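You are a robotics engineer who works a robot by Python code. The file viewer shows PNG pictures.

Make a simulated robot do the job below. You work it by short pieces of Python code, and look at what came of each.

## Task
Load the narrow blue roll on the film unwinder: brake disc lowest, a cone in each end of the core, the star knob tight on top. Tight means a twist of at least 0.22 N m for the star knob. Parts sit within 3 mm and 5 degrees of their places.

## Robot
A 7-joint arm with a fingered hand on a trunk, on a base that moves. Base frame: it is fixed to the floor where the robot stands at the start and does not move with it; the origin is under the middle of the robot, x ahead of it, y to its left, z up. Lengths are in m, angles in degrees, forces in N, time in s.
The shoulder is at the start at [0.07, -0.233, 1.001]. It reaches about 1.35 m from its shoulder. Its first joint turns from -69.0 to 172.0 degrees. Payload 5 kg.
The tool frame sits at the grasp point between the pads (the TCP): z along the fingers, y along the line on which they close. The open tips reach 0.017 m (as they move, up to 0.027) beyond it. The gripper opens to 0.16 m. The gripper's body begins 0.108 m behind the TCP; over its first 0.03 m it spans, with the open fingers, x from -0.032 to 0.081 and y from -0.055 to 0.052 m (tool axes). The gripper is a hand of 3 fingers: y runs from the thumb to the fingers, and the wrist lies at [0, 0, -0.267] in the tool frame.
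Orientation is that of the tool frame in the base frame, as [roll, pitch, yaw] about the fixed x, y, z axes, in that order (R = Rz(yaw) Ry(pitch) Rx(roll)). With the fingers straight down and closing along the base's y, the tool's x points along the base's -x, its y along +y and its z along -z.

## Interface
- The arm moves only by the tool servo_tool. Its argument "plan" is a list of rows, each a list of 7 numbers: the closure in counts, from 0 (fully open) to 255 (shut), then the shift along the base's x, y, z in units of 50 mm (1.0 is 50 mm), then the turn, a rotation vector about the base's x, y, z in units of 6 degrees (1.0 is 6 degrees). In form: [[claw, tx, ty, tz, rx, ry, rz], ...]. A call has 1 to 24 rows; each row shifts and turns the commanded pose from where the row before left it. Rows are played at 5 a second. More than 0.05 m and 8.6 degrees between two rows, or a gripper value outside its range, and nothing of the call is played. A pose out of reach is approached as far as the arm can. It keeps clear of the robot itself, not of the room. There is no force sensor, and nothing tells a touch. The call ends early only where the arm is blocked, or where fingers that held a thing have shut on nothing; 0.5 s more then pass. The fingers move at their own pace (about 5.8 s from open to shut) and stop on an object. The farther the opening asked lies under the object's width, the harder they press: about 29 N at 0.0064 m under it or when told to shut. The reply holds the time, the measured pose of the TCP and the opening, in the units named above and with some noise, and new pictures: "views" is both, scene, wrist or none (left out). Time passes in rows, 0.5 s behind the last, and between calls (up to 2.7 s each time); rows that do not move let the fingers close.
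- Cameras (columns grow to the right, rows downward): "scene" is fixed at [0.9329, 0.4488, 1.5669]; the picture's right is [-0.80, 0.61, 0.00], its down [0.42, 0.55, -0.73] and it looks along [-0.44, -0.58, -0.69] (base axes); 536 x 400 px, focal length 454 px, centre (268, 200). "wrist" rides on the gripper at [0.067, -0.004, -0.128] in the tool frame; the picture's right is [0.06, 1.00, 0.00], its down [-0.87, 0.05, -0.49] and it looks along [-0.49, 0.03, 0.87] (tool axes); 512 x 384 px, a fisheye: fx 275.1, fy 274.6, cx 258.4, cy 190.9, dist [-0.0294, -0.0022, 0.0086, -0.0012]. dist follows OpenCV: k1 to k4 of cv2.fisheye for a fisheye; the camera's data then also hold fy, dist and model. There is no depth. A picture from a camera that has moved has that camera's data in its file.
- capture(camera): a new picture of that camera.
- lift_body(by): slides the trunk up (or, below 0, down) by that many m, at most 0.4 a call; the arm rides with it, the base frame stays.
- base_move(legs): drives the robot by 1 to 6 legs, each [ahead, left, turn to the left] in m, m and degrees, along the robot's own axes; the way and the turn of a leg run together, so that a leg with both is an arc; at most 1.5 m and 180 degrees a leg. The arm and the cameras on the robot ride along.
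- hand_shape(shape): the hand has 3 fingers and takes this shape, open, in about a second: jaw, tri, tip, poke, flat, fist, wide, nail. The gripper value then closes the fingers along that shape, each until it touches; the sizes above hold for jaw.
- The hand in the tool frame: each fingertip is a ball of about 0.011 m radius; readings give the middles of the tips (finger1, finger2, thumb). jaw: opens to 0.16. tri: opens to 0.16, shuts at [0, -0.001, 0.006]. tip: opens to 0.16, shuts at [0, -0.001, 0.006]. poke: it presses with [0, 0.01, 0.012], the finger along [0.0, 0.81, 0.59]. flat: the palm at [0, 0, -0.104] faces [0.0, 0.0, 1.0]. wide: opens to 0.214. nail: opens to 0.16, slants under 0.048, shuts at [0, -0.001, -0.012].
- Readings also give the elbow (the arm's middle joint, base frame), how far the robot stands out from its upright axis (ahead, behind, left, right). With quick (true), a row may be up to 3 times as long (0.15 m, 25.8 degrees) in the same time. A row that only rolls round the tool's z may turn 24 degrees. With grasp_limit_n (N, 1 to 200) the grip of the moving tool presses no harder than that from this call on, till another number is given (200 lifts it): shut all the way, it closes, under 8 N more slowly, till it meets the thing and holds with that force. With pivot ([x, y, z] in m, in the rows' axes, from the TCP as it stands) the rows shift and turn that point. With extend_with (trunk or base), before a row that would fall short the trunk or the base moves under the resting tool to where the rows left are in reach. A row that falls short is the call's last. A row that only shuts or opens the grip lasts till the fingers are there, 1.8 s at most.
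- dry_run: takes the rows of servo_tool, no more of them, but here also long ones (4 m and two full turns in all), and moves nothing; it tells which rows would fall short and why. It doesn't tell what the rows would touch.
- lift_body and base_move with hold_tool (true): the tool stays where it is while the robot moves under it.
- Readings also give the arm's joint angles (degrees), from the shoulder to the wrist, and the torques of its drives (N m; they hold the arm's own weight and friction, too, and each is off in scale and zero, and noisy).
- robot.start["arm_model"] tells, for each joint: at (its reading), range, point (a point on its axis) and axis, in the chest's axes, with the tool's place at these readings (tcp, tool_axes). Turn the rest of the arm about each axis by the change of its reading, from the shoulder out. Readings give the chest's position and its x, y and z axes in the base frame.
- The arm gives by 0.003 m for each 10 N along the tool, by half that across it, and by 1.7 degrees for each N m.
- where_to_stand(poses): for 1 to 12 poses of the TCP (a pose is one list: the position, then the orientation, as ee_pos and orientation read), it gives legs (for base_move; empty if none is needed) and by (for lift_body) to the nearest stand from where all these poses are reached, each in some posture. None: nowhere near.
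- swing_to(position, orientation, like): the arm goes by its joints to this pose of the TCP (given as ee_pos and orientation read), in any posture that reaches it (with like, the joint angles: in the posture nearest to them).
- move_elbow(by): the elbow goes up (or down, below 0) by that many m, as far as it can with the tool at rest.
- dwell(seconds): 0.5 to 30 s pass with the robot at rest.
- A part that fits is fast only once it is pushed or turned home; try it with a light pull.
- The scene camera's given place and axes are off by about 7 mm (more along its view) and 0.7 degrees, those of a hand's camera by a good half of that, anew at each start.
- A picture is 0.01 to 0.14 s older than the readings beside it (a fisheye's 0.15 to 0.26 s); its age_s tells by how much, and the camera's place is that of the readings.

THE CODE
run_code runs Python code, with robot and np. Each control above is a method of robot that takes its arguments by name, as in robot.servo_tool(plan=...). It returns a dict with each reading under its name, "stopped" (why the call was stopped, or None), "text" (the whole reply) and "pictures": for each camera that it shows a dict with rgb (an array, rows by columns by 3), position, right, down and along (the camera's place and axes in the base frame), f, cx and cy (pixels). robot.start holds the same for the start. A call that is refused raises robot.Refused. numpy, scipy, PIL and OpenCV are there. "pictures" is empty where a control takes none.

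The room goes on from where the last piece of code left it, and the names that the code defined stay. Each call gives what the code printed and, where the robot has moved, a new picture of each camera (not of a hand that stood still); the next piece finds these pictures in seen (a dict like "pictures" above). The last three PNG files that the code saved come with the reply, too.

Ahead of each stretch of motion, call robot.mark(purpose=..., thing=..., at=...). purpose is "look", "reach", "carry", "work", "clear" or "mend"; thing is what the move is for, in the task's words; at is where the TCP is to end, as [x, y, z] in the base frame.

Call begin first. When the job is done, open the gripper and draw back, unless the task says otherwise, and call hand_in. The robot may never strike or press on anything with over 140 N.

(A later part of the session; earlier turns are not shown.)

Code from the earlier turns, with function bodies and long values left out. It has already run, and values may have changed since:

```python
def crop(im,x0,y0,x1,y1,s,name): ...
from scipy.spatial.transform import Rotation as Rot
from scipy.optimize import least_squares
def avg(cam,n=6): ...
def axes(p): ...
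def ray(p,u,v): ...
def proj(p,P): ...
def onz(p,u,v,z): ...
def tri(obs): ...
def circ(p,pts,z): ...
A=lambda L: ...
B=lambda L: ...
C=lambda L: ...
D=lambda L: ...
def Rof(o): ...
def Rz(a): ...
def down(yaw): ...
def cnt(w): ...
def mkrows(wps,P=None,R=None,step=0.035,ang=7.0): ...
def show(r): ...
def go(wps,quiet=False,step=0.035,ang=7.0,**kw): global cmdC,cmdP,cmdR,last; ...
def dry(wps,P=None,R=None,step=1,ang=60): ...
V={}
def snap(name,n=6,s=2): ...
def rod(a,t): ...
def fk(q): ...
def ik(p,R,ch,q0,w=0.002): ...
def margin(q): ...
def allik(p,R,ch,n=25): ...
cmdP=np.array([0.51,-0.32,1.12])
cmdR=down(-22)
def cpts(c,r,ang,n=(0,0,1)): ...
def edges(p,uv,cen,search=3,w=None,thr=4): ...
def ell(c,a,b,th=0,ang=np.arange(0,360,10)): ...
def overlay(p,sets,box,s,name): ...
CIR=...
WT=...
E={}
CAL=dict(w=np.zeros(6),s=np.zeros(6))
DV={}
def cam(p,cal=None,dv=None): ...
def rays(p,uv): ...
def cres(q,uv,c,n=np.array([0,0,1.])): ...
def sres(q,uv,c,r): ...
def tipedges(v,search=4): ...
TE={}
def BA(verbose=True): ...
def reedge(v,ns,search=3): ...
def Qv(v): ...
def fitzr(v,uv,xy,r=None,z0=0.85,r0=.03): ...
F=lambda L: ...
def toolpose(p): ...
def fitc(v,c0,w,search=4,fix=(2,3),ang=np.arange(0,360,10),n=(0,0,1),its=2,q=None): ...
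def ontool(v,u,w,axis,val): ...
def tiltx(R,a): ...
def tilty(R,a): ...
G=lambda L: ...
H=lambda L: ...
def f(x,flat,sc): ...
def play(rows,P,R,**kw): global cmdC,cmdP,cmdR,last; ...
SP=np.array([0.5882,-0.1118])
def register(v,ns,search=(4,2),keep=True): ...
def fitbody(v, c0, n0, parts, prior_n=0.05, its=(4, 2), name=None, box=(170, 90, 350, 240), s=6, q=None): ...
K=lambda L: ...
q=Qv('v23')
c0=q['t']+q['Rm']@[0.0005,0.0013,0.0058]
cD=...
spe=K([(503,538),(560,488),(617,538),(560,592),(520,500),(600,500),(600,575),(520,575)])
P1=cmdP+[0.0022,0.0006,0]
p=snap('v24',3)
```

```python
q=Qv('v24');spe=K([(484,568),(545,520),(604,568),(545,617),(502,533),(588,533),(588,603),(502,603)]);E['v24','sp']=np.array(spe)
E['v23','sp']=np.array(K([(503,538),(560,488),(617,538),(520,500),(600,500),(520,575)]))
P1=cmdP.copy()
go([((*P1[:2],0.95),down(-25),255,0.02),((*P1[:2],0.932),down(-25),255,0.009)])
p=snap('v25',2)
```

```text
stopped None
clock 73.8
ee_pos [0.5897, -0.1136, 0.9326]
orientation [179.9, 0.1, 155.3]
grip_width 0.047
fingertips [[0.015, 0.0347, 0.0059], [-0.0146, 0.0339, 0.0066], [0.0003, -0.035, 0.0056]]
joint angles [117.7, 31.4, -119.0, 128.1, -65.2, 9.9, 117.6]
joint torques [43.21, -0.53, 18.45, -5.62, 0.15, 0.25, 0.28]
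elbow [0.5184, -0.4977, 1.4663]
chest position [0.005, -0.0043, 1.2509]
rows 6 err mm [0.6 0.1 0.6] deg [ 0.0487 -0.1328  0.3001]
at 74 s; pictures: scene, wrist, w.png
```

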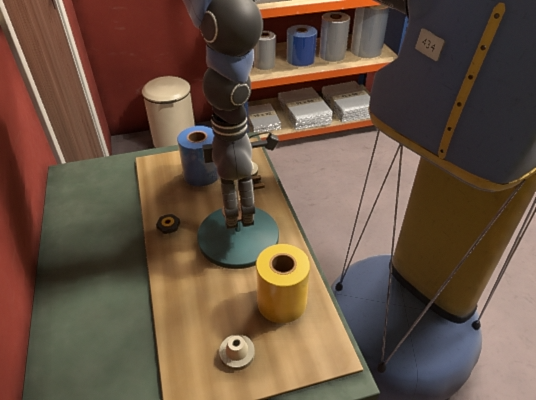

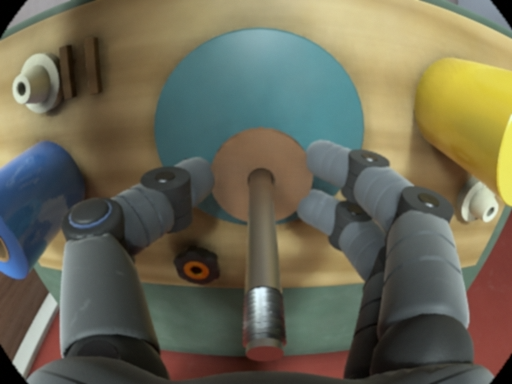

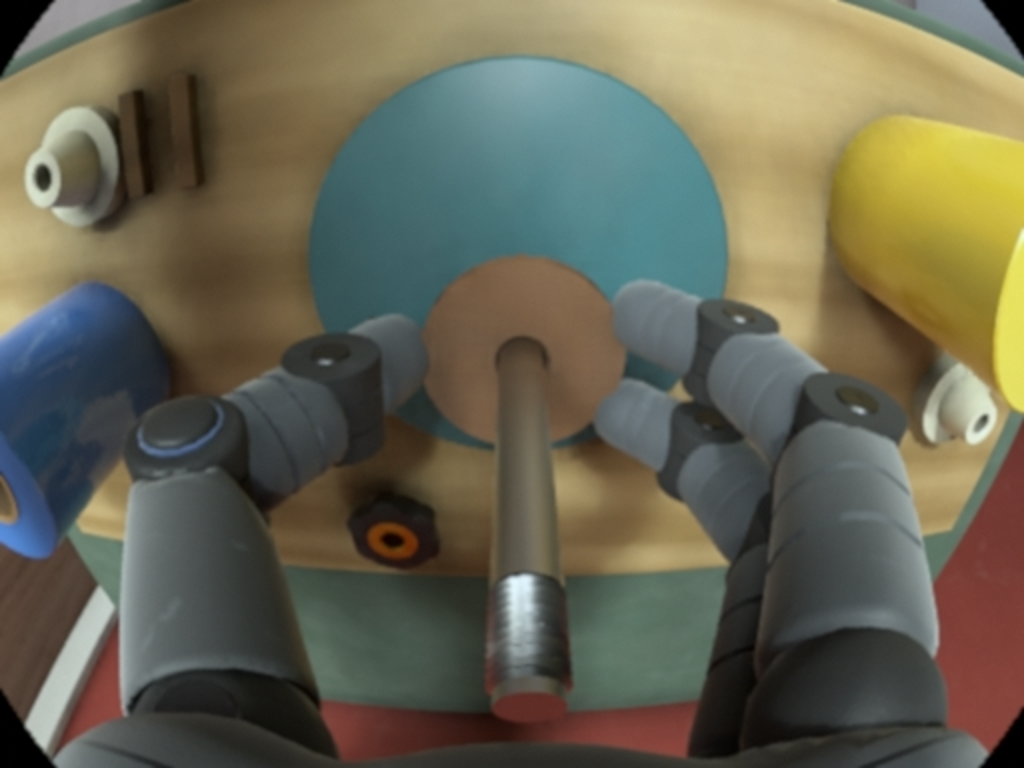

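```python
crop(V['v25']['rgb'],225,275,305,375,10,'b.png')
robot.mark(purpose='clear',thing='brake disc',at=[float(P1[0]),float(P1[1]),1.07])
w=cnt(.06)
go([(cmdP,cmdR,w),(cmdP,cmdR,w),((*P1[:2],1.07),down(-25),w,0.03)],quiet=True)
p=snap('v26',3);crop(p['rgb'],170,20,350,190,5,'a.png')
robot.mark(purpose='reach',thing='lower cone',at=[0.7402,0.1068,0.879])
go([((0.66,-0.02,1.06),down(-22),cnt(.05),0.035),((0.735,0.095,0.99),down(-18),cnt(.05),0.035),((0.7402,0.1068,0.925),down(-16),cnt(.05),0.024)])
p=snap('v27',3)
```

```text
rows 7 err mm [ 0.2 -0.1  0.2] deg [ 0.1395 -0.1748  0.3002]
stopped None
clock 79.3
ee_pos [0.7409, 0.1063, 0.9238]
orientation [-179.8, 0.0, 163.9]
grip_width 0.0487
fingertips [[0.0148, 0.0355, 0.0075], [-0.0145, 0.0359, 0.0066], [-0.0001, -0.0364, 0.0052]]
joint angles [113.1, 6.6, -118.1, 96.4, -62.7, 19.9, 105.0]
joint torques [52.17, 7.86, 18.48, -8.82, 0.14, 0.14, 0.33]
elbow [0.5926, -0.2631, 1.4562]
chest position [0.0064, -0.0017, 1.2511]
rows 12 err mm [ 0.7 -0.5 -1.2] deg [-0.1922  0.0553 -0.1   ]
at 79 s; pictures: scene, wrist, b.png, a.png, w.png
```

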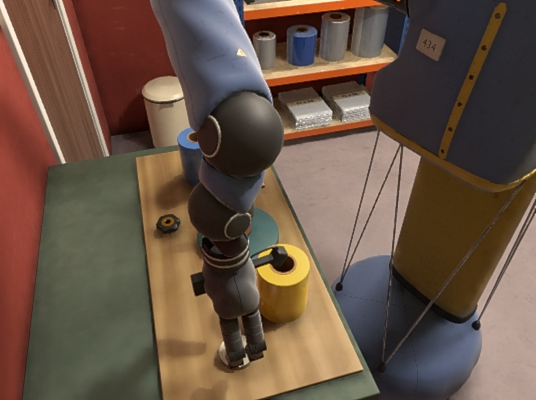

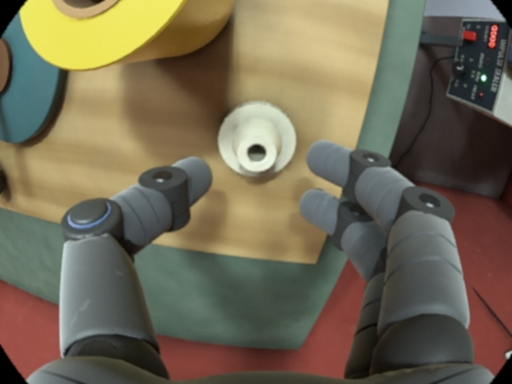

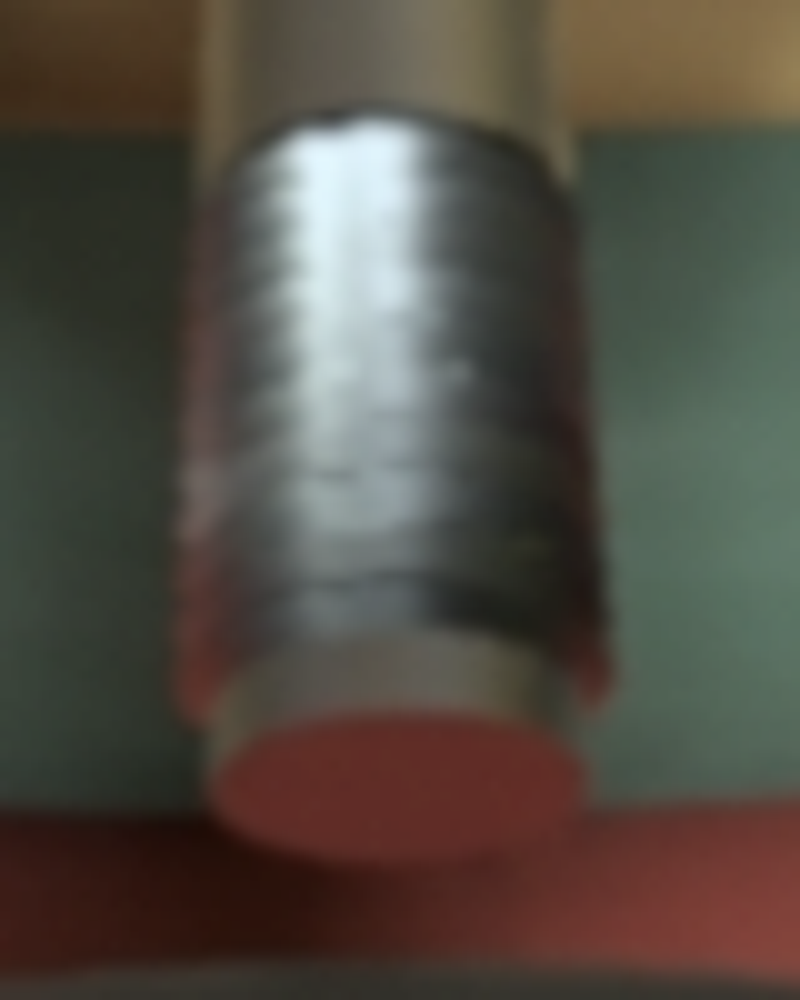

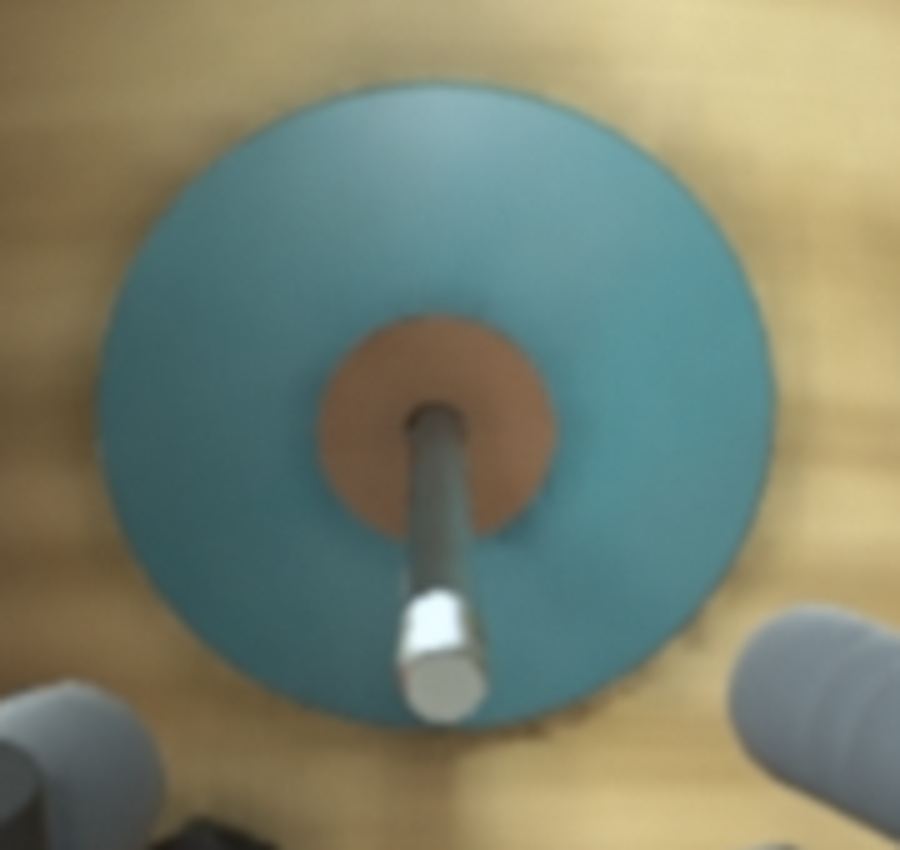

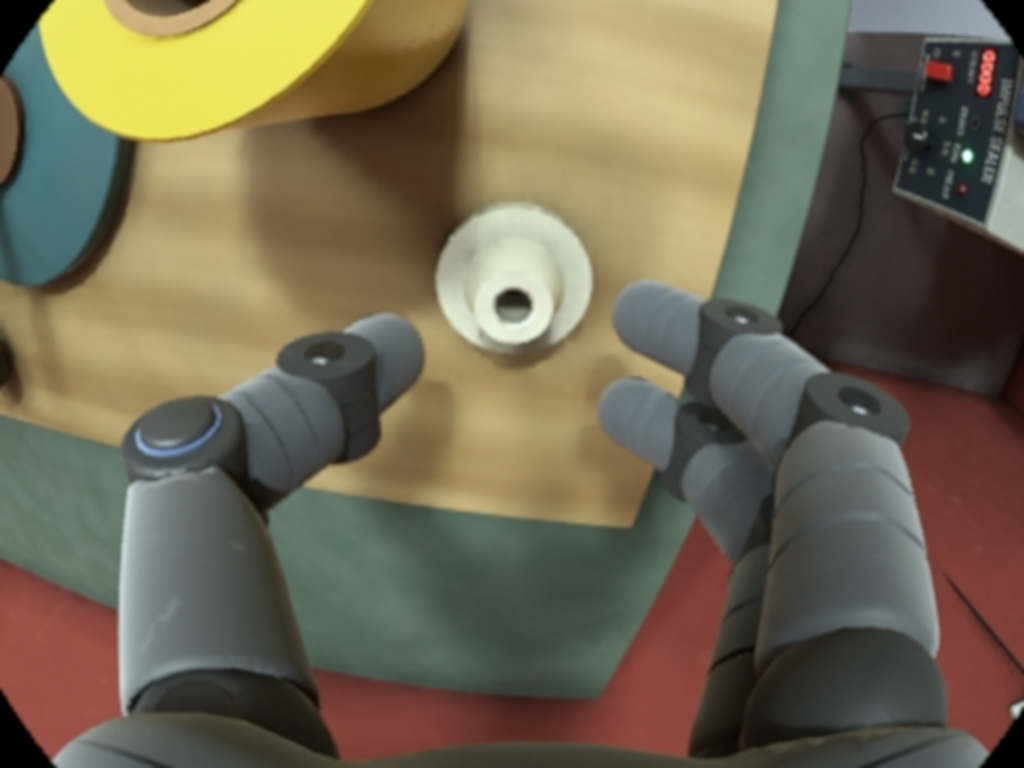

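```python
import inspect,time
t0=time.time()
E['v25','sp']=np.array([(225+x/10,275+y/10) for x,y in[(208,788),(260,733),(400,708),(540,730),(588,783),(530,838),(400,866),(270,842)]])
E['v26','sp']=np.array([(170+x/5,20+y/5) for x,y in[(404,686),(444,651),(484,686),(444,722),(415,661),(473,661),(473,711),(415,711)]])
register('v25','base c1h c2h brass');register('v26','base blue bluec yel c1h c2h');register('v27','c2h yel');register('v18','c2h')
CIR['c2t']=np.array([*CIR['c2h'][:3],.0134]);CIR['c2f']=np.array([*CIR['c2h'][:2],.859,.0296]);WT['c2t']=(-.5,-.5,-.7);WT['c2f']=(-.2,-.4,-.9)
for v in('v3','v6','v27','v17','sc'):
    reedge(v,'c2t c2f',2)
reedge('v18','c2t',2)
def BA(verbose=True,pt=.001,pr=.003):
    from scipy.sparse import lil_matrix
    EE={k:v for k,v in E.items() if len(v)}
    names=sorted({k[1] for k in EE});views=sorted({k[0] for k in EE if V[k[0]].get('model')}|{k[0] for k in TE})
    x=np.r_[CAL['w'],CAL['s'],0.011,np.ravel([CIR[n] for n in names]),np.ravel([DV.get(v,np.zeros(6)) for v in views])];o=13+4*len(names)
    def blk(x,key,tip):
        v=key[0];dv=x[o+6*views.index(v):][:6] if v in views else None;q=cam(V[v],dict(w=x[:6],s=x[6:12]),dv)
        if tip: uv=TE[key];return sres(q,uv,q['t']+q['Rm']@q['tips'][key[1]],x[12])
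        return cres(q,EE[key],x[13+4*names.index(key[1]):][:4])
    keys=[(k,0) for k in EE]+[(k,1) for k in TE if len(TE[k])]
    sig=np.r_[[.003]*3,[.006]*3,[.007]*3,[.011]*3,.0005,[1.]*(4*len(names)),np.tile([pt]*3+[pr]*3,len(views))];mu=np.zeros(len(x));mu[12]=.011;mu[13:o]=x[13:o]
    for it in range(6):
        Hh=np.diag(1/sig**2);g=(x-mu)/sig**2
        for k,tip in keys:
            v=k[0];idx=(list(range(6))+list(range(o+6*views.index(v),o+6*views.index(v)+6)) if v in views else list(range(6,12)))+([12] if tip else list(range(13+4*names.index(k[1]),17+4*names.index(k[1]))))
            e=blk(x,k,tip);J=np.zeros((len(e),len(idx)))
            for j,i in enumerate(idx):
                y=x.copy();y[i]+=1e-5;J[:,j]=(blk(y,k,tip)-e)/1e-5
            wt=(3/len(e))/(1+e**2) if tip else min(1,12/len(e))*2.25/(.25+e**2)
            Hh[np.ix_(idx,idx)]+=J.T@(J*wt[:,None]);g[idx]+=J.T@(e*wt)
        x=x-np.linalg.solve(Hh,g)
    CAL.update(w=x[:6].copy(),s=x[6:12].copy());CIR.update(zip(names,x[13:o].reshape(-1,4).copy()));DV.update(zip(views,x[o:].reshape(-1,6).copy()))
    if verbose:
        sd=np.sqrt(np.diag(np.linalg.inv(Hh)));print('w',x[:6],sd[:6],'\ns',x[6:12],x[12])
        for i,n in enumerate(names): print(n,CIR[n],sd[13+4*i:17+4*i])
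        for v in views: print(v,DV[v])
BA();print(time.time()-t0)
```

```text
v25 dv [-0.0003  0.001   0.0025 -0.0004 -0.0004  0.0008] {'base': (28, 0.17), 'c1h': (36, 0.2), 'c2h': (36, 0.27), 'brass': (36, 0.09)}
v26 dv [ 0.0001  0.0016 -0.0012  0.0011 -0.004   0.0009] {'base': (36, 0.11), 'blue': (35, 0.33), 'bluec': (36, 0.12), 'yel': (36, 0.18), 'c1h': (36, 0.07), 'c2h': (36, 0.17)}
v27 dv [ 0.0012  0.002   0.0027 -0.0016  0.0022 -0.0001] {'c2h': (36, 0.11), 'yel': (14, 0.09)}
v18 dv [ 0.0008  0.0001 -0.001  -0.0001 -0.0012 -0.0002] {'c2h': (36, 0.16)}
w [ 0.0024 -0.0009 -0.0008 -0.0027  0.0005  0.0014] [0.0004 0.0003 0.0007 0.0012 0.0016 0.0021] 
s [-0.0022 -0.0051 -0.0068 -0.0063  0.0061  0.0047] 0.010821578063166025
base [ 0.5877 -0.1123  0.8595  0.0848] [0.0005 0.0004 0.0008 0.0002]
blue [ 0.5423 -0.3362  0.9582  0.0451] [0.0008 0.0007 0.0009 0.0001]
bluec [ 0.5427 -0.3367  0.9588  0.0232] [0.0008 0.0007 0.0009 0.0001]
brass [ 0.6928 -0.2227  0.868   0.0134] [0.0006 0.0005 0.0009 0.0001]
c1h [ 0.4502 -0.2802  0.8822  0.0059] [0.0008 0.0007 0.0009 0.0001]
c2f [0.7397 0.1064 0.8584 0.0294] [0.0005 0.0004 0.0008 0.0001]
c2h [0.7395 0.1063 0.882  0.0062] [0.0005 0.0004 0.0008 0.    ]
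c2t [0.7398 0.1064 0.8826 0.0133] [0.0005 0.0004 0.0008 0.0001]
dh [ 0.6991 -0.0004  0.8513  0.0072] [0.0005 0.0004 0.0011 0.0001]
disc [0.6991 0.0004 0.8532 0.0285] [0.0005 0.0004 0.001  0.0001]
disc2 [0.7283 0.0143 0.8518 0.0281] [0.0005 0.0004 0.0009 0.0002]
sp [ 0.5889 -0.1122  1.0291  0.0052] [0.0005 0.0004 0.0008 0.    ]
yel [0.6159 0.0708 0.9582 0.045 ] [0.0004 0.0004 0.0007 0.0001]
v1 [ 0.0002 -0.0005 -0.0004 -0.0013  0.0015 -0.0022]
v17 [ 0.     -0.0012  0.0017  0.0031  0.0035  0.002 ]
v18 [ 0.0005 -0.0002 -0.001  -0.0002 -0.0015  0.0001]
v2 [-0.0001 -0.001  -0.0014 -0.004   0.0033 -0.0009]
v22 [ 0.0023  0.0008  0.0004  0.001  -0.0088  0.0029]
v23 [-0.0007 -0.0006  0.0008 -0.0017  0.0035 -0.0029]
v24 [ 0.0001  0.0002  0.0014 -0.0006 -0.0012 -0.0009]
v25 [-0.0006  0.0005  0.0019 -0.0004 -0.0004 -0.    ]
v26 [-0.0001  0.001  -0.0019  0.0015 -0.0027  0.0002]
v27 [ 0.0004  0.0015  0.0018 -0.0008  0.0028  0.0007]
v3 [-0.001  -0.0012 -0.0009  0.0005  0.0048 -0.0009]
v4 [ 0.0002  0.0007 -0.0003  0.0003 -0.0001 -0.    ]
v6 [-0.0005 -0.0005 -0.0021  0.0036 -0.0006 -0.0002]
v7 [-0.0007  0.0005  0.      0.0044 -0.0008  0.0011]
1.5278828144073486
at 79 s; pictures: none, as the robot has not moved
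```

```python
SP=np.array([0.5887,-0.1122])
R=down(-16);P1=np.array([0.7397,0.1064,0.880])-R.apply([0,0.002,0])-np.array([.0008,.0005,0])
go([(P1+[0,0,.012],R,cnt(.04),0.017),(P1,R,cnt(.036),0.006)],quiet=True)
p=snap('v28',2);q=Qv('v28');c,uv,e=fitc('v28',CIR['c2h'],WT['c2h'],5);print(c,e,'in tool',q['Rm'].T@(c[:3]-q['t']))
```

```text
rows 4 err mm [-0.4487 -0.7775 -1.5   ] deg [-0.0961  0.0276 -0.1   ]
[0.7408 0.1054 0.882  0.0062] 0.33871769615008634 in tool [-0.0019  0.0023 -0.0037]
at 81 s; pictures: scene, wrist, w.png
```

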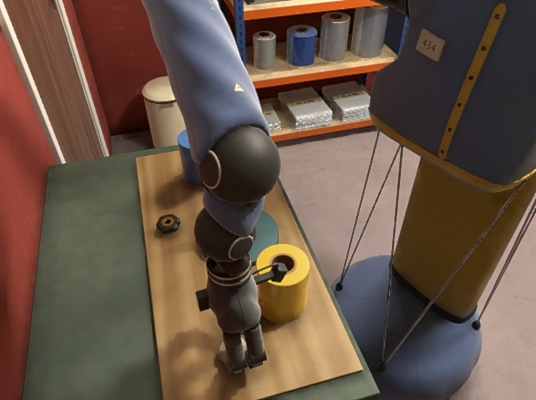

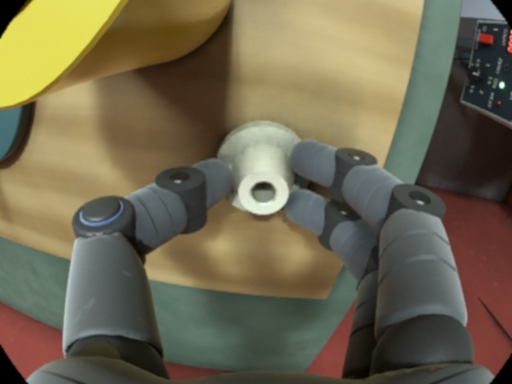

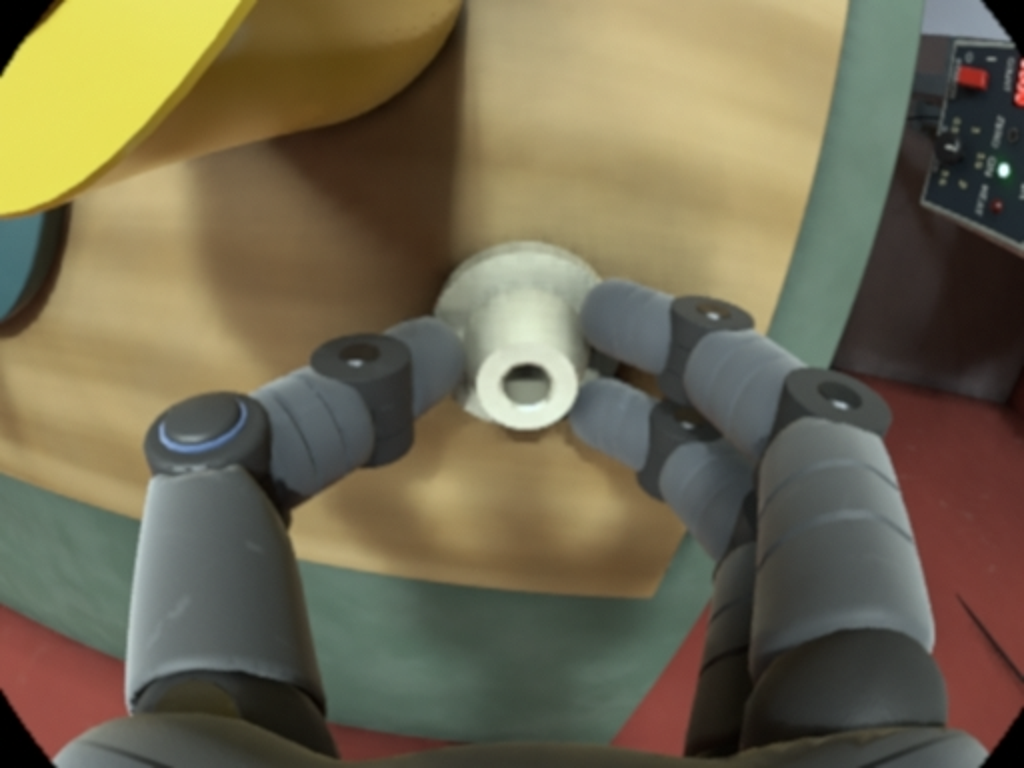

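```python
P1=cmdP+[0.001,0,0.0005]
go([(P1,R,255)]*3,grasp_limit_n=15)
p=snap('v29',2);crop(p['rgb'],190,105,340,230,7,'a.png')
robot.mark(purpose='carry',thing='lower cone',at=[0.588,-0.114,0.932])
go([(P1+[0,0,.03],R,255,0.01)])
p=snap('v30',3);crop(p['rgb'],190,105,340,230,7,'b.png')
```

```text
stopped None
clock 81.7
ee_pos [0.7386, 0.1036, 0.8802]
orientation [-179.9, 0.0, 163.9]
grip_width 0.0248
fingertips [[0.0153, 0.0215, 0.0066], [-0.0147, 0.0216, 0.0065], [-0.0002, -0.0227, 0.005]]
joint angles [110.3, 6.3, -119.6, 96.4, -61.0, 16.9, 105.2]
joint torques [53.51, 5.44, 18.93, -7.38, 0.34, 0.11, 0.34]
elbow [0.6007, -0.2617, 1.426]
chest position [0.006, -0.0014, 1.2493]
rows 3 err mm [-0.7487 -0.3775 -0.3   ] deg [-0.0961  0.0276 -0.1   ]
stopped None
clock 82.7
ee_pos [0.7369, 0.1045, 0.9111]
orientation [-179.9, 0.0, 164.0]
grip_width 0.0244
fingertips [[0.015, 0.0213, 0.0059], [-0.0147, 0.0216, 0.0065], [0.0003, -0.0217, 0.0039]]
joint angles [112.1, 6.9, -118.1, 96.9, -62.5, 18.5, 105.2]
joint torques [53.32, 6.28, 20.15, -9.34, 0.23, 0.28, 0.27]
elbow [0.5955, -0.2693, 1.4424]
chest position [0.0058, -0.0015, 1.2494]
rows 3 err mm [-2.4487  0.5225  0.6   ] deg [-0.0961  0.0276  0.    ]
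at 83 s; pictures: scene, wrist, a.png, w.png, b.png
```

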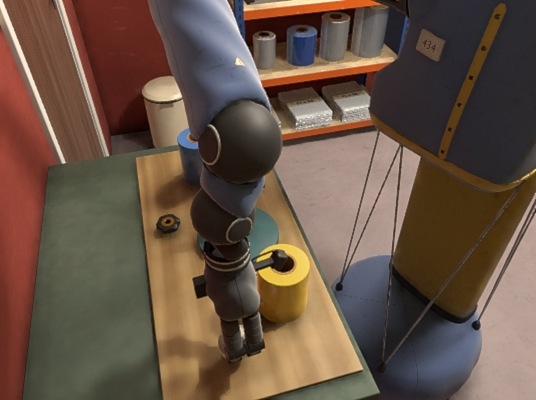

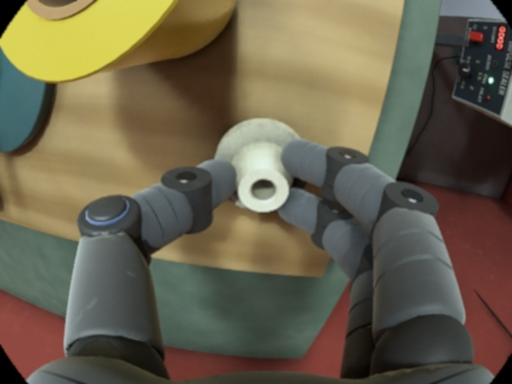

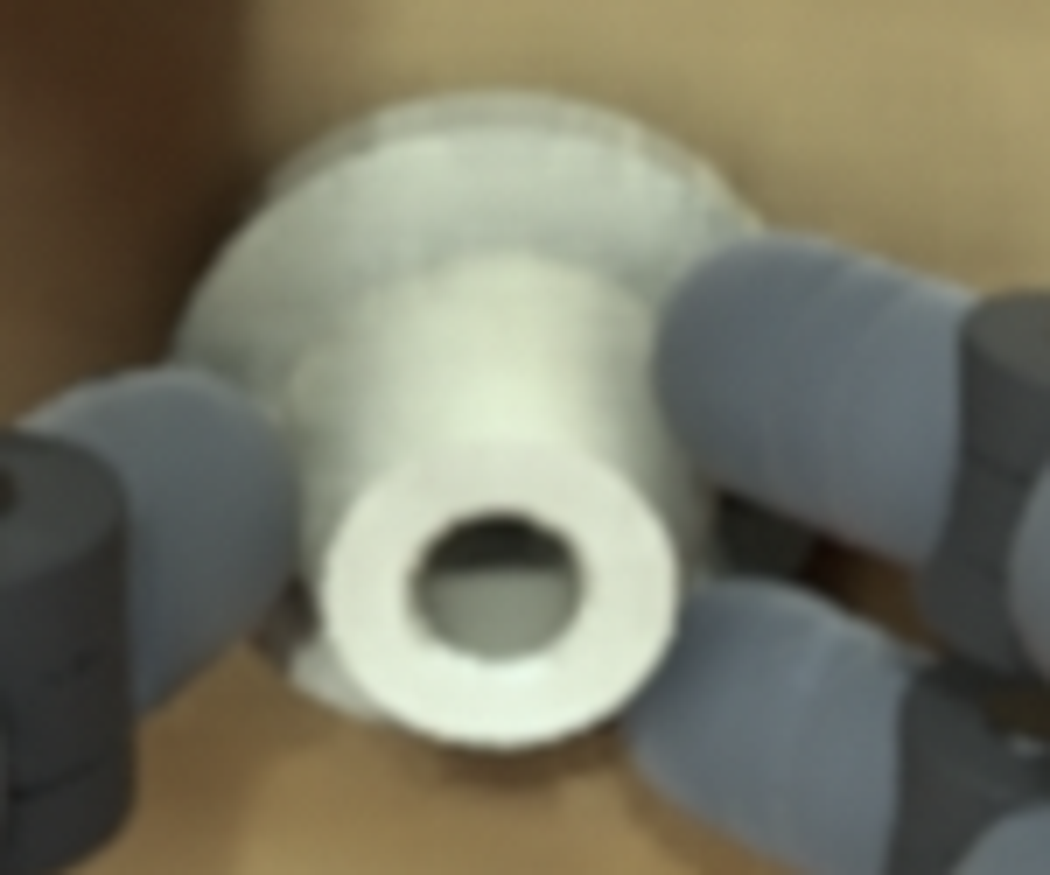

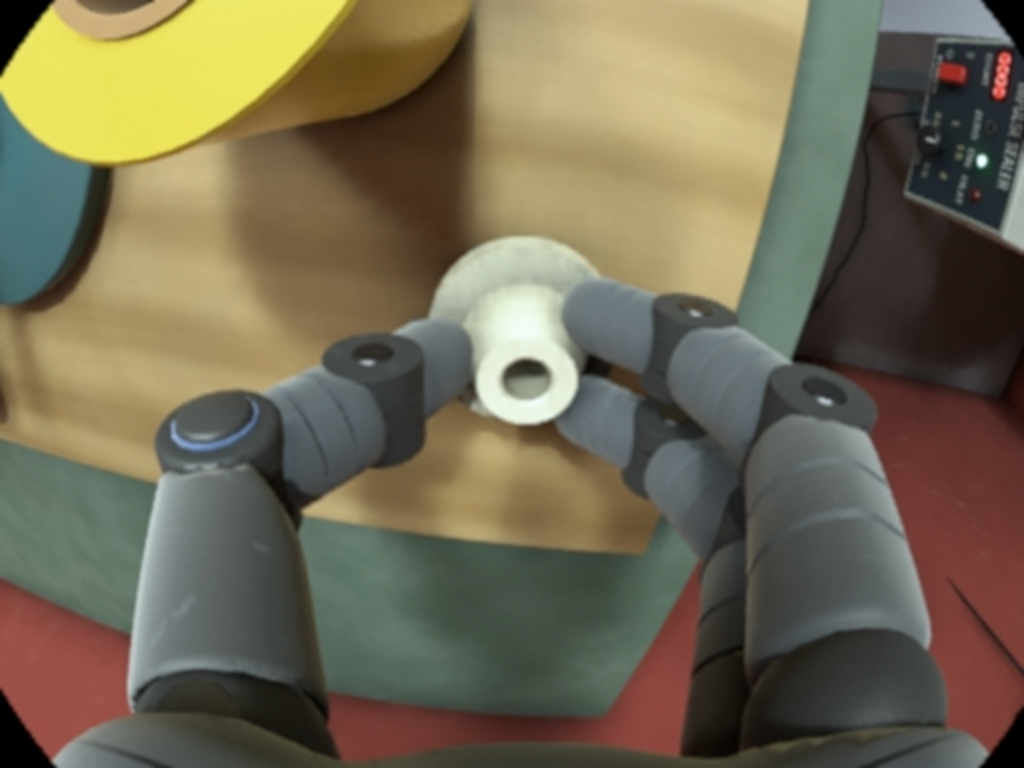

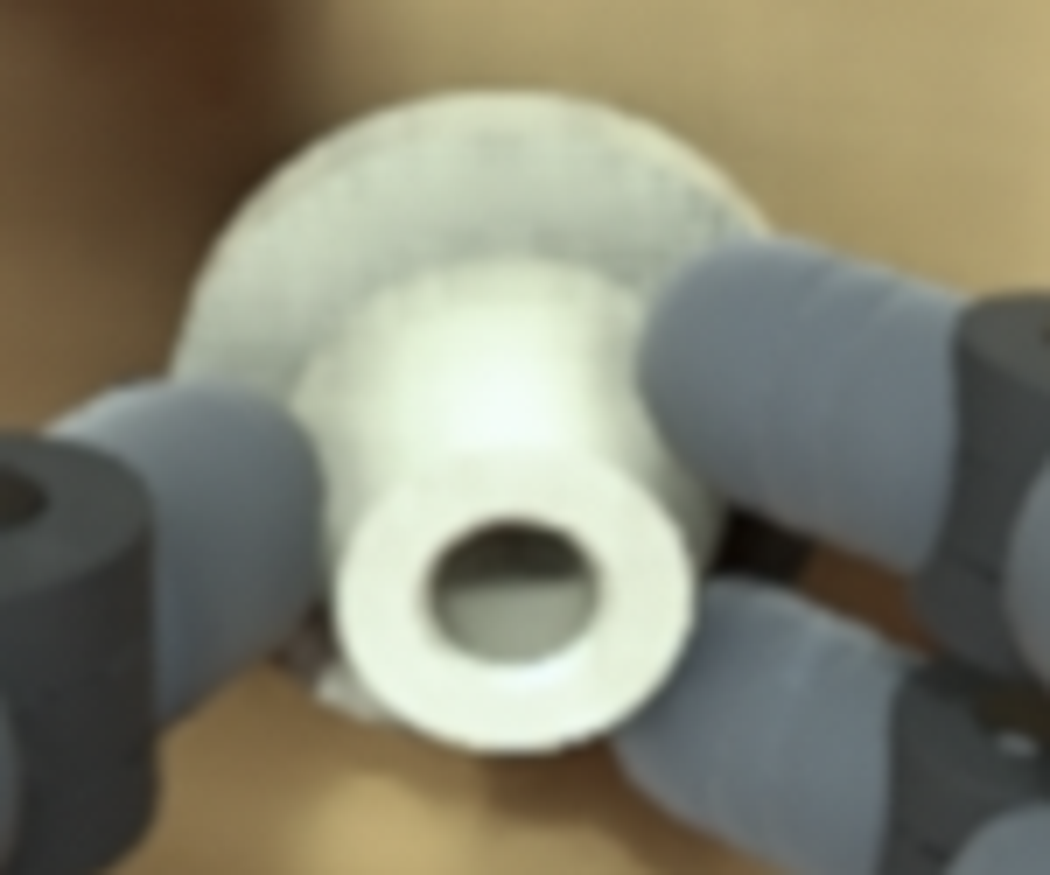

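```python
def conefit(v,ct,nt,name=None,yaw=-16,dark=False):
    q=Qv(v);c0=q['t']+q['Rm']@ct;n0=q['Rm']@nt
    parts=[(0,.0133,np.arange(-100,101,8)+yaw,(-.5,-.5,-.5)),(0,.0064,np.arange(0,360,12),(.6,.6,.6)),(-.036,.0295,np.arange(145,226,5)+yaw,(-.6,-.5,-.5) if dark else (-.2,-.4,-.9)),(-.024,.0295,np.arange(238,262,4)+yaw,(-.6,-.5,-.5))]
    c,n=fitbody(v,c0,n0,parts,prior_n=.2,name=name,box=(190,105,340,230),s=7)
    return c,n,q['Rm'].T@(c-q['t']),q['Rm'].T@n
r29=conefit('v29',[-0.001,0.002,-0.002],[0,0,-1],'a.png')
r30=conefit('v30',[-0.001,0.003,-0.002],[0,0,-1],'b.png')
for r in(r29,r30): print('bottom in tool',r[2]-.036*r[3])
```

```text
c [0.7386 0.1052 0.8844] n [-0.0256 -0.0001  0.9997] res [(26, 0.19, 0.27), (30, -0.19, 0.3), (16, 0.06, 0.11), (6, -0.17, 0.33)]
 in tool [ 0.0001  0.001  -0.0042] [ 0.0252 -0.0069 -0.9997]
c [0.7374 0.1058 0.9158] n [-0.0124  0.0247  0.9996] res [(26, 0.2, 0.21), (30, -0.3, 0.3), (17, 0.0, 0.08), (6, -0.02, 0.52)]
 in tool [ 0.0003  0.0021 -0.0052] [ 0.0188  0.0197 -0.9996]
bottom in tool [-0.0008  0.0013  0.0318]
bottom in tool [-0.0004  0.0014  0.0308]
at 83 s; pictures: a.png, b.png
```

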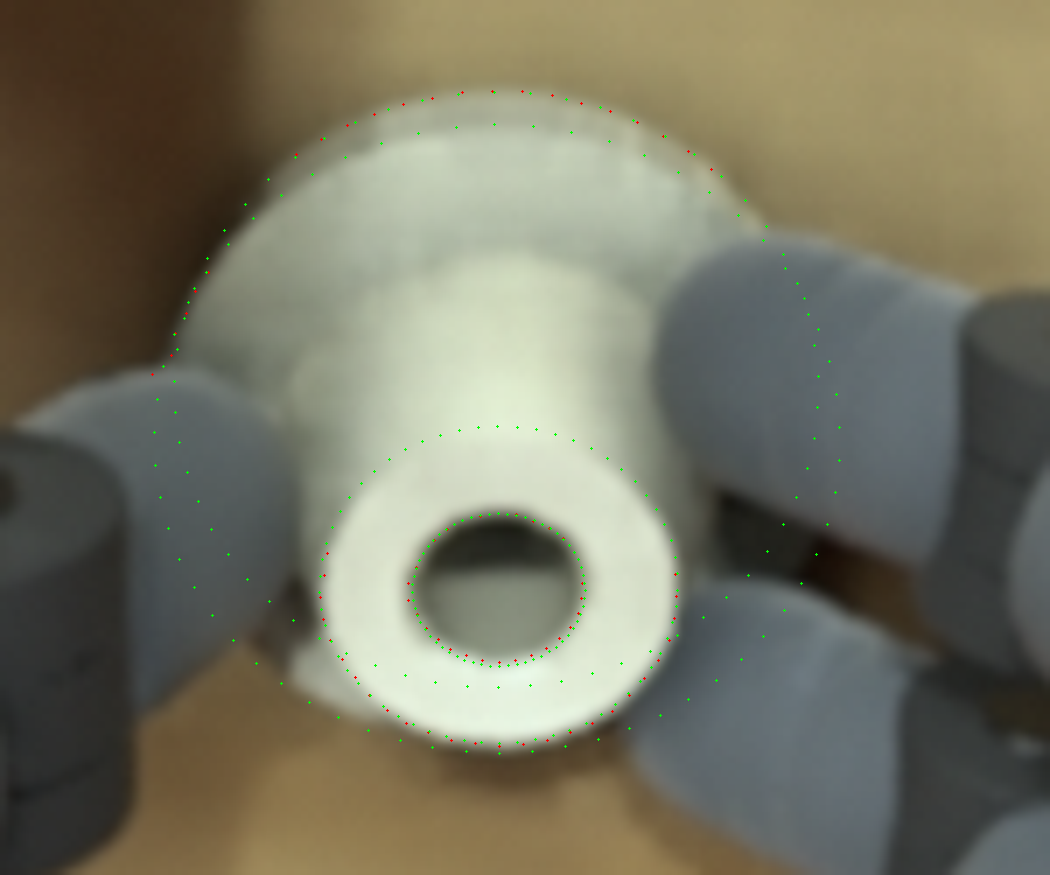

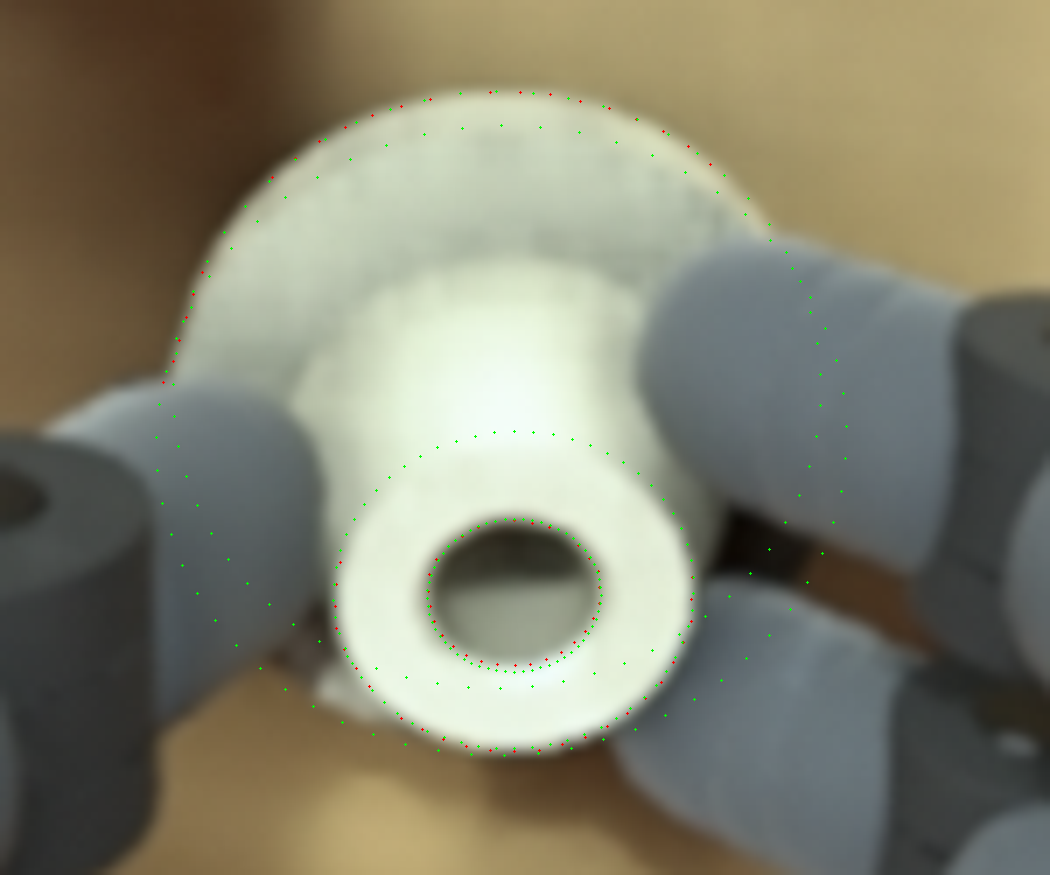

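```python
SP=np.array([0.5891,-0.1121]);ZT=1.0291
def level(R,n_tool,target=(0,0,1)):
    n=R.apply(n_tool);n/=np.linalg.norm(n);t=np.array(target,float);ax=np.cross(n,t);return Rot.from_rotvec(ax/np.linalg.norm(ax)*np.arctan2(np.linalg.norm(ax),n@t))*R
bt=np.array([-0.0005,0.0012,0.0325]);Rc=level(down(-25),[0,0.024,-1.])
Ph=np.array([*SP,ZT+0.008])-Rc.apply(bt);print(Ph)
go([((0.735,0.09,0.99),down(-17),255,0.028),((0.68,0.01,1.07),down(-20),255,0.033),((0.61,-0.085,1.098),Rc,255,0.03),(Ph+[0,0,.018],Rc,255,0.02),(Ph,Rc,255,0.006)])
p=snap('v31',3);register('v31','base blue bluec yel c1h brass')
r31=conefit('v31',r30[2],r30[3],'a.png',yaw=-25,dark=True)
q=Qv('v31');print('bottom',q['t']+q['Rm']@bt,'off',(q['t']+q['Rm']@bt)[:2]-SP)
V['s31']=avg('scene',3);crop(V['s31']['rgb'],205,140,275,205,12,'b.png')
```

```text
[ 0.5878 -0.1137  1.0696]
stopped None
clock 86.4
ee_pos [0.5885, -0.1156, 1.0696]
orientation [178.6, 0.1, 155.0]
grip_width 0.024
fingertips [[0.015, 0.0213, 0.0059], [-0.0147, 0.0216, 0.0065], [0.0003, -0.0217, 0.0039]]
joint angles [128.6, 34.1, -113.4, 127.9, -69.1, 23.5, 116.9]
joint torques [39.26, -4.26, 17.98, -11.19, 0.26, 0.2, 0.28]
elbow [0.4621, -0.5192, 1.5385]
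chest position [0.0046, -0.0048, 1.2499]
rows 17 err mm [ 0.6897 -1.9173  0.0381] deg [-0.0195 -0.1013  0.    ]
v31 dv [-0.0003  0.0007  0.0004 -0.      0.0023 -0.001 ] {'base': (27, 0.11), 'blue': (35, 0.3), 'bluec': (36, 0.11), 'yel': (36, 0.13), 'c1h': (36, 0.08), 'brass': (9, 0.1)}
c [ 0.5889 -0.1128  1.075 ] n [-0.0143  0.0047  0.9999] res [(26, 0.16, 0.2), (30, -0.3, 0.32), (17, 0.01, 0.09), (6, 0.04, 0.56)]
 in tool [ 0.0002  0.0022 -0.0052] [ 0.0152  0.023  -0.9996]
bottom [ 0.5896 -0.1131  1.0373] off [ 0.0005 -0.001 ]
at 86 s; pictures: scene, wrist, w.png, a.png, b.png
```

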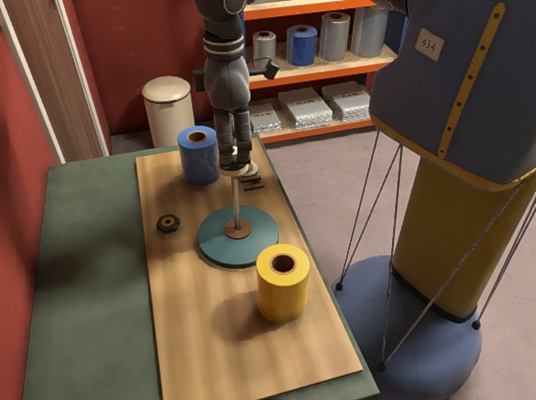

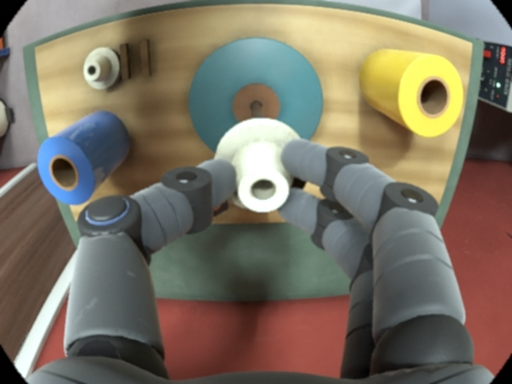

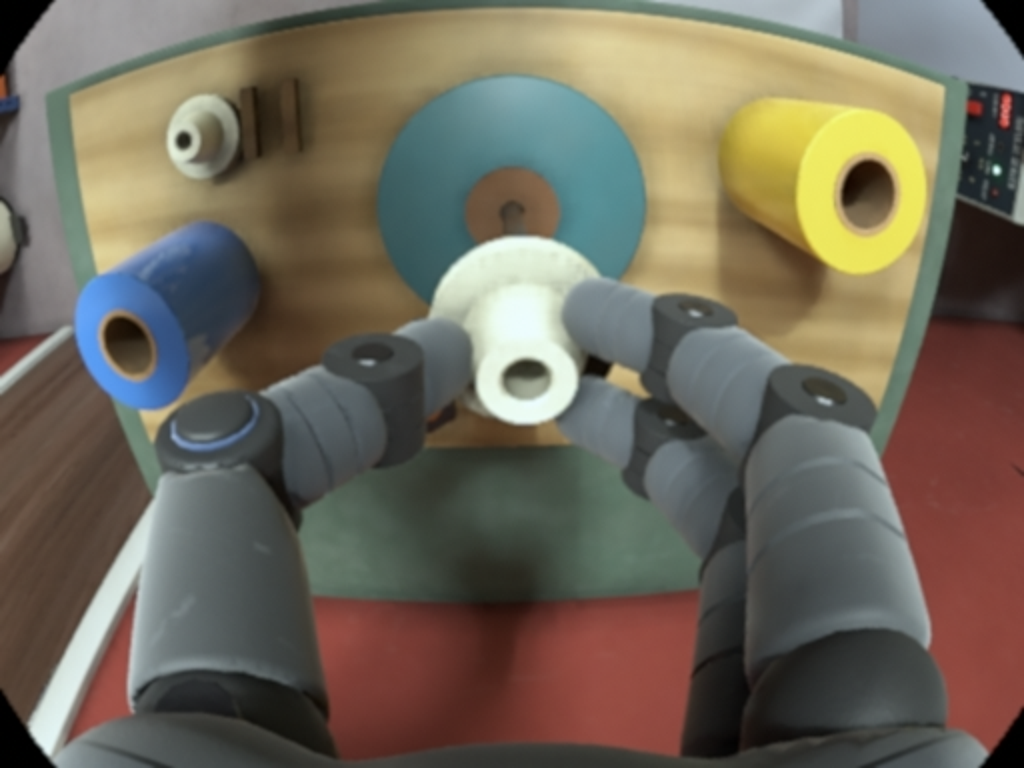

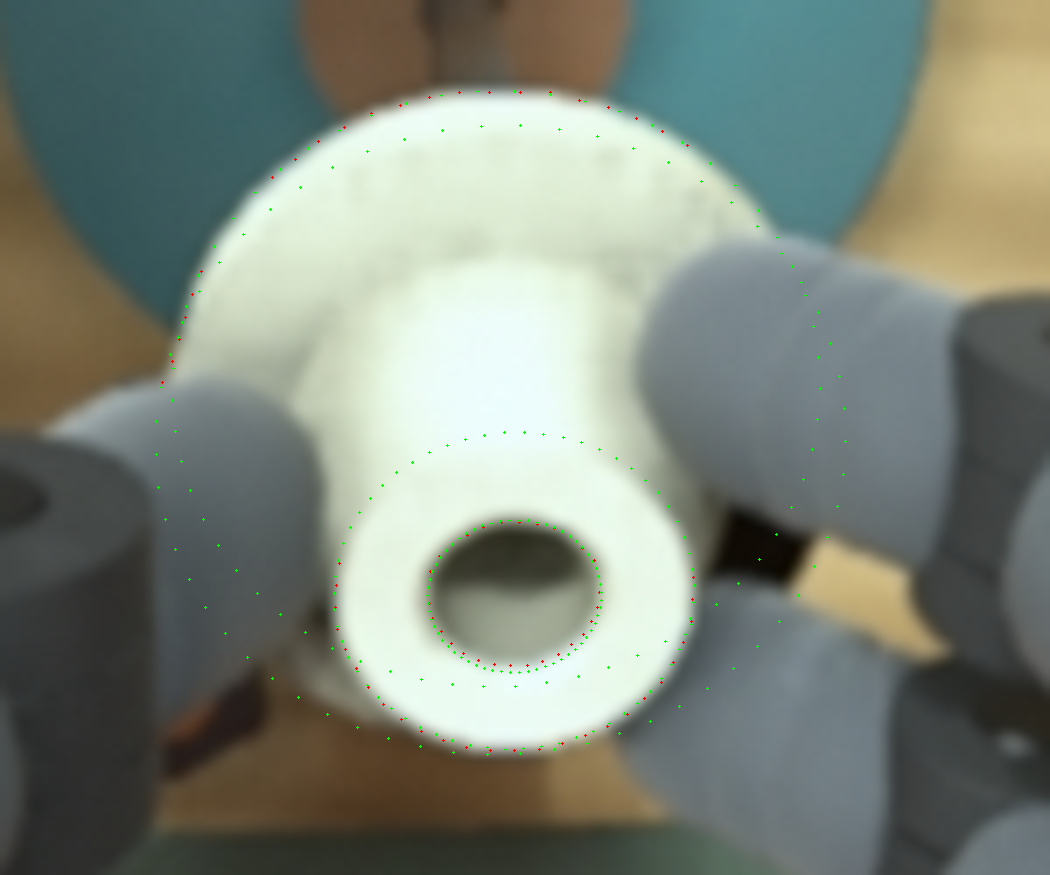

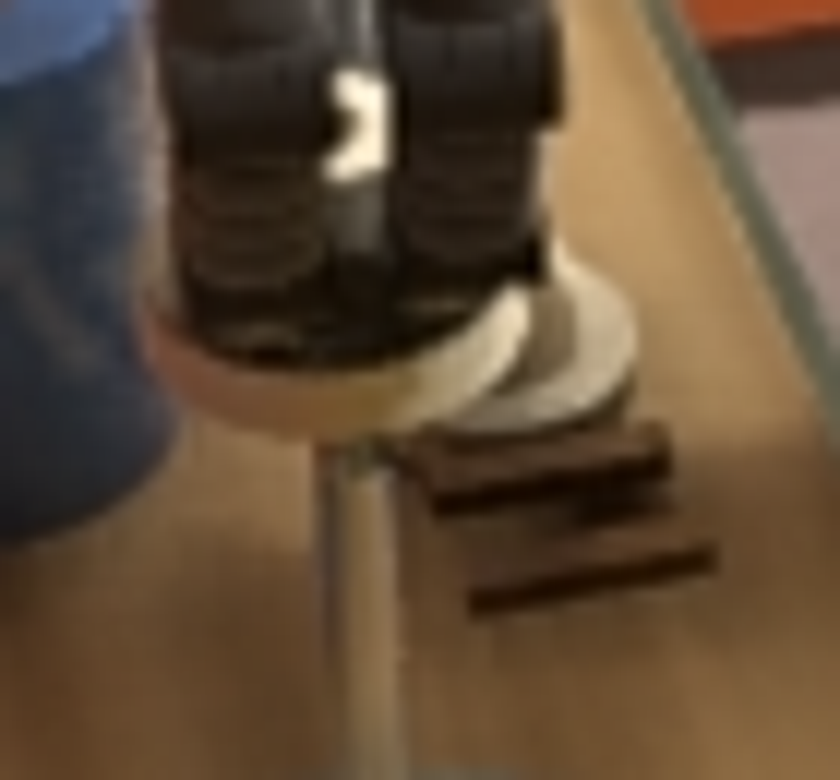

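```python
P1=cmdP+[-0.0009,0.0011,0]
go([(P1-[0,0,.003],Rc,255,0.004),(P1-[0,0,.012],Rc,255,0.003)])
p=snap('v32',3);register('v32','base blue bluec yel c1h')
q=Qv('v32');print('bottom',q['t']+q['Rm']@bt,'off',(q['t']+q['Rm']@bt)[:2]-SP)
r32=conefit('v32',r30[2],r30[3],None,yaw=-25,dark=True)
V['s32']=avg('scene',3);crop(V['s32']['rgb'],205,140,275,205,12,'b.png')
```

```text
stopped None
clock 87.6
ee_pos [0.5874, -0.1136, 1.0584]
orientation [178.7, 0.1, 155.0]
grip_width 0.024
fingertips [[0.015, 0.0213, 0.0059], [-0.0147, 0.0216, 0.0065], [0.0003, -0.0217, 0.0039]]
joint angles [127.5, 33.9, -113.6, 128.3, -68.8, 22.2, 117.4]
joint torques [40.33, -2.77, 18.42, -9.42, 0.32, 0.09, 0.45]
elbow [0.4637, -0.5167, 1.5356]
chest position [0.0047, -0.0046, 1.2499]
rows 4 err mm [ 0.4897 -1.0173  0.8381] deg [-0.1101 -0.059  -0.0001]
v32 dv [-0.0002 -0.0001 -0.0008  0.0009  0.0022 -0.0008] {'base': (26, 0.1), 'blue': (35, 0.31), 'bluec': (36, 0.11), 'yel': (36, 0.17), 'c1h': (36, 0.02)}
bottom [ 0.5885 -0.112   1.0244] off [-0.0006  0.0001]
c [ 0.5879 -0.1116  1.062 ] n [-0.0157  0.0091  0.9998] res [(26, 0.16, 0.22), (30, -0.29, 0.3), (17, -0.0, 0.09), (6, -0.0, 0.46)]
 in tool [ 0.0002  0.0022 -0.005 ] [ 0.0182  0.0248 -0.9995]
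at 88 s; pictures: scene, wrist, w.png, b.png
```

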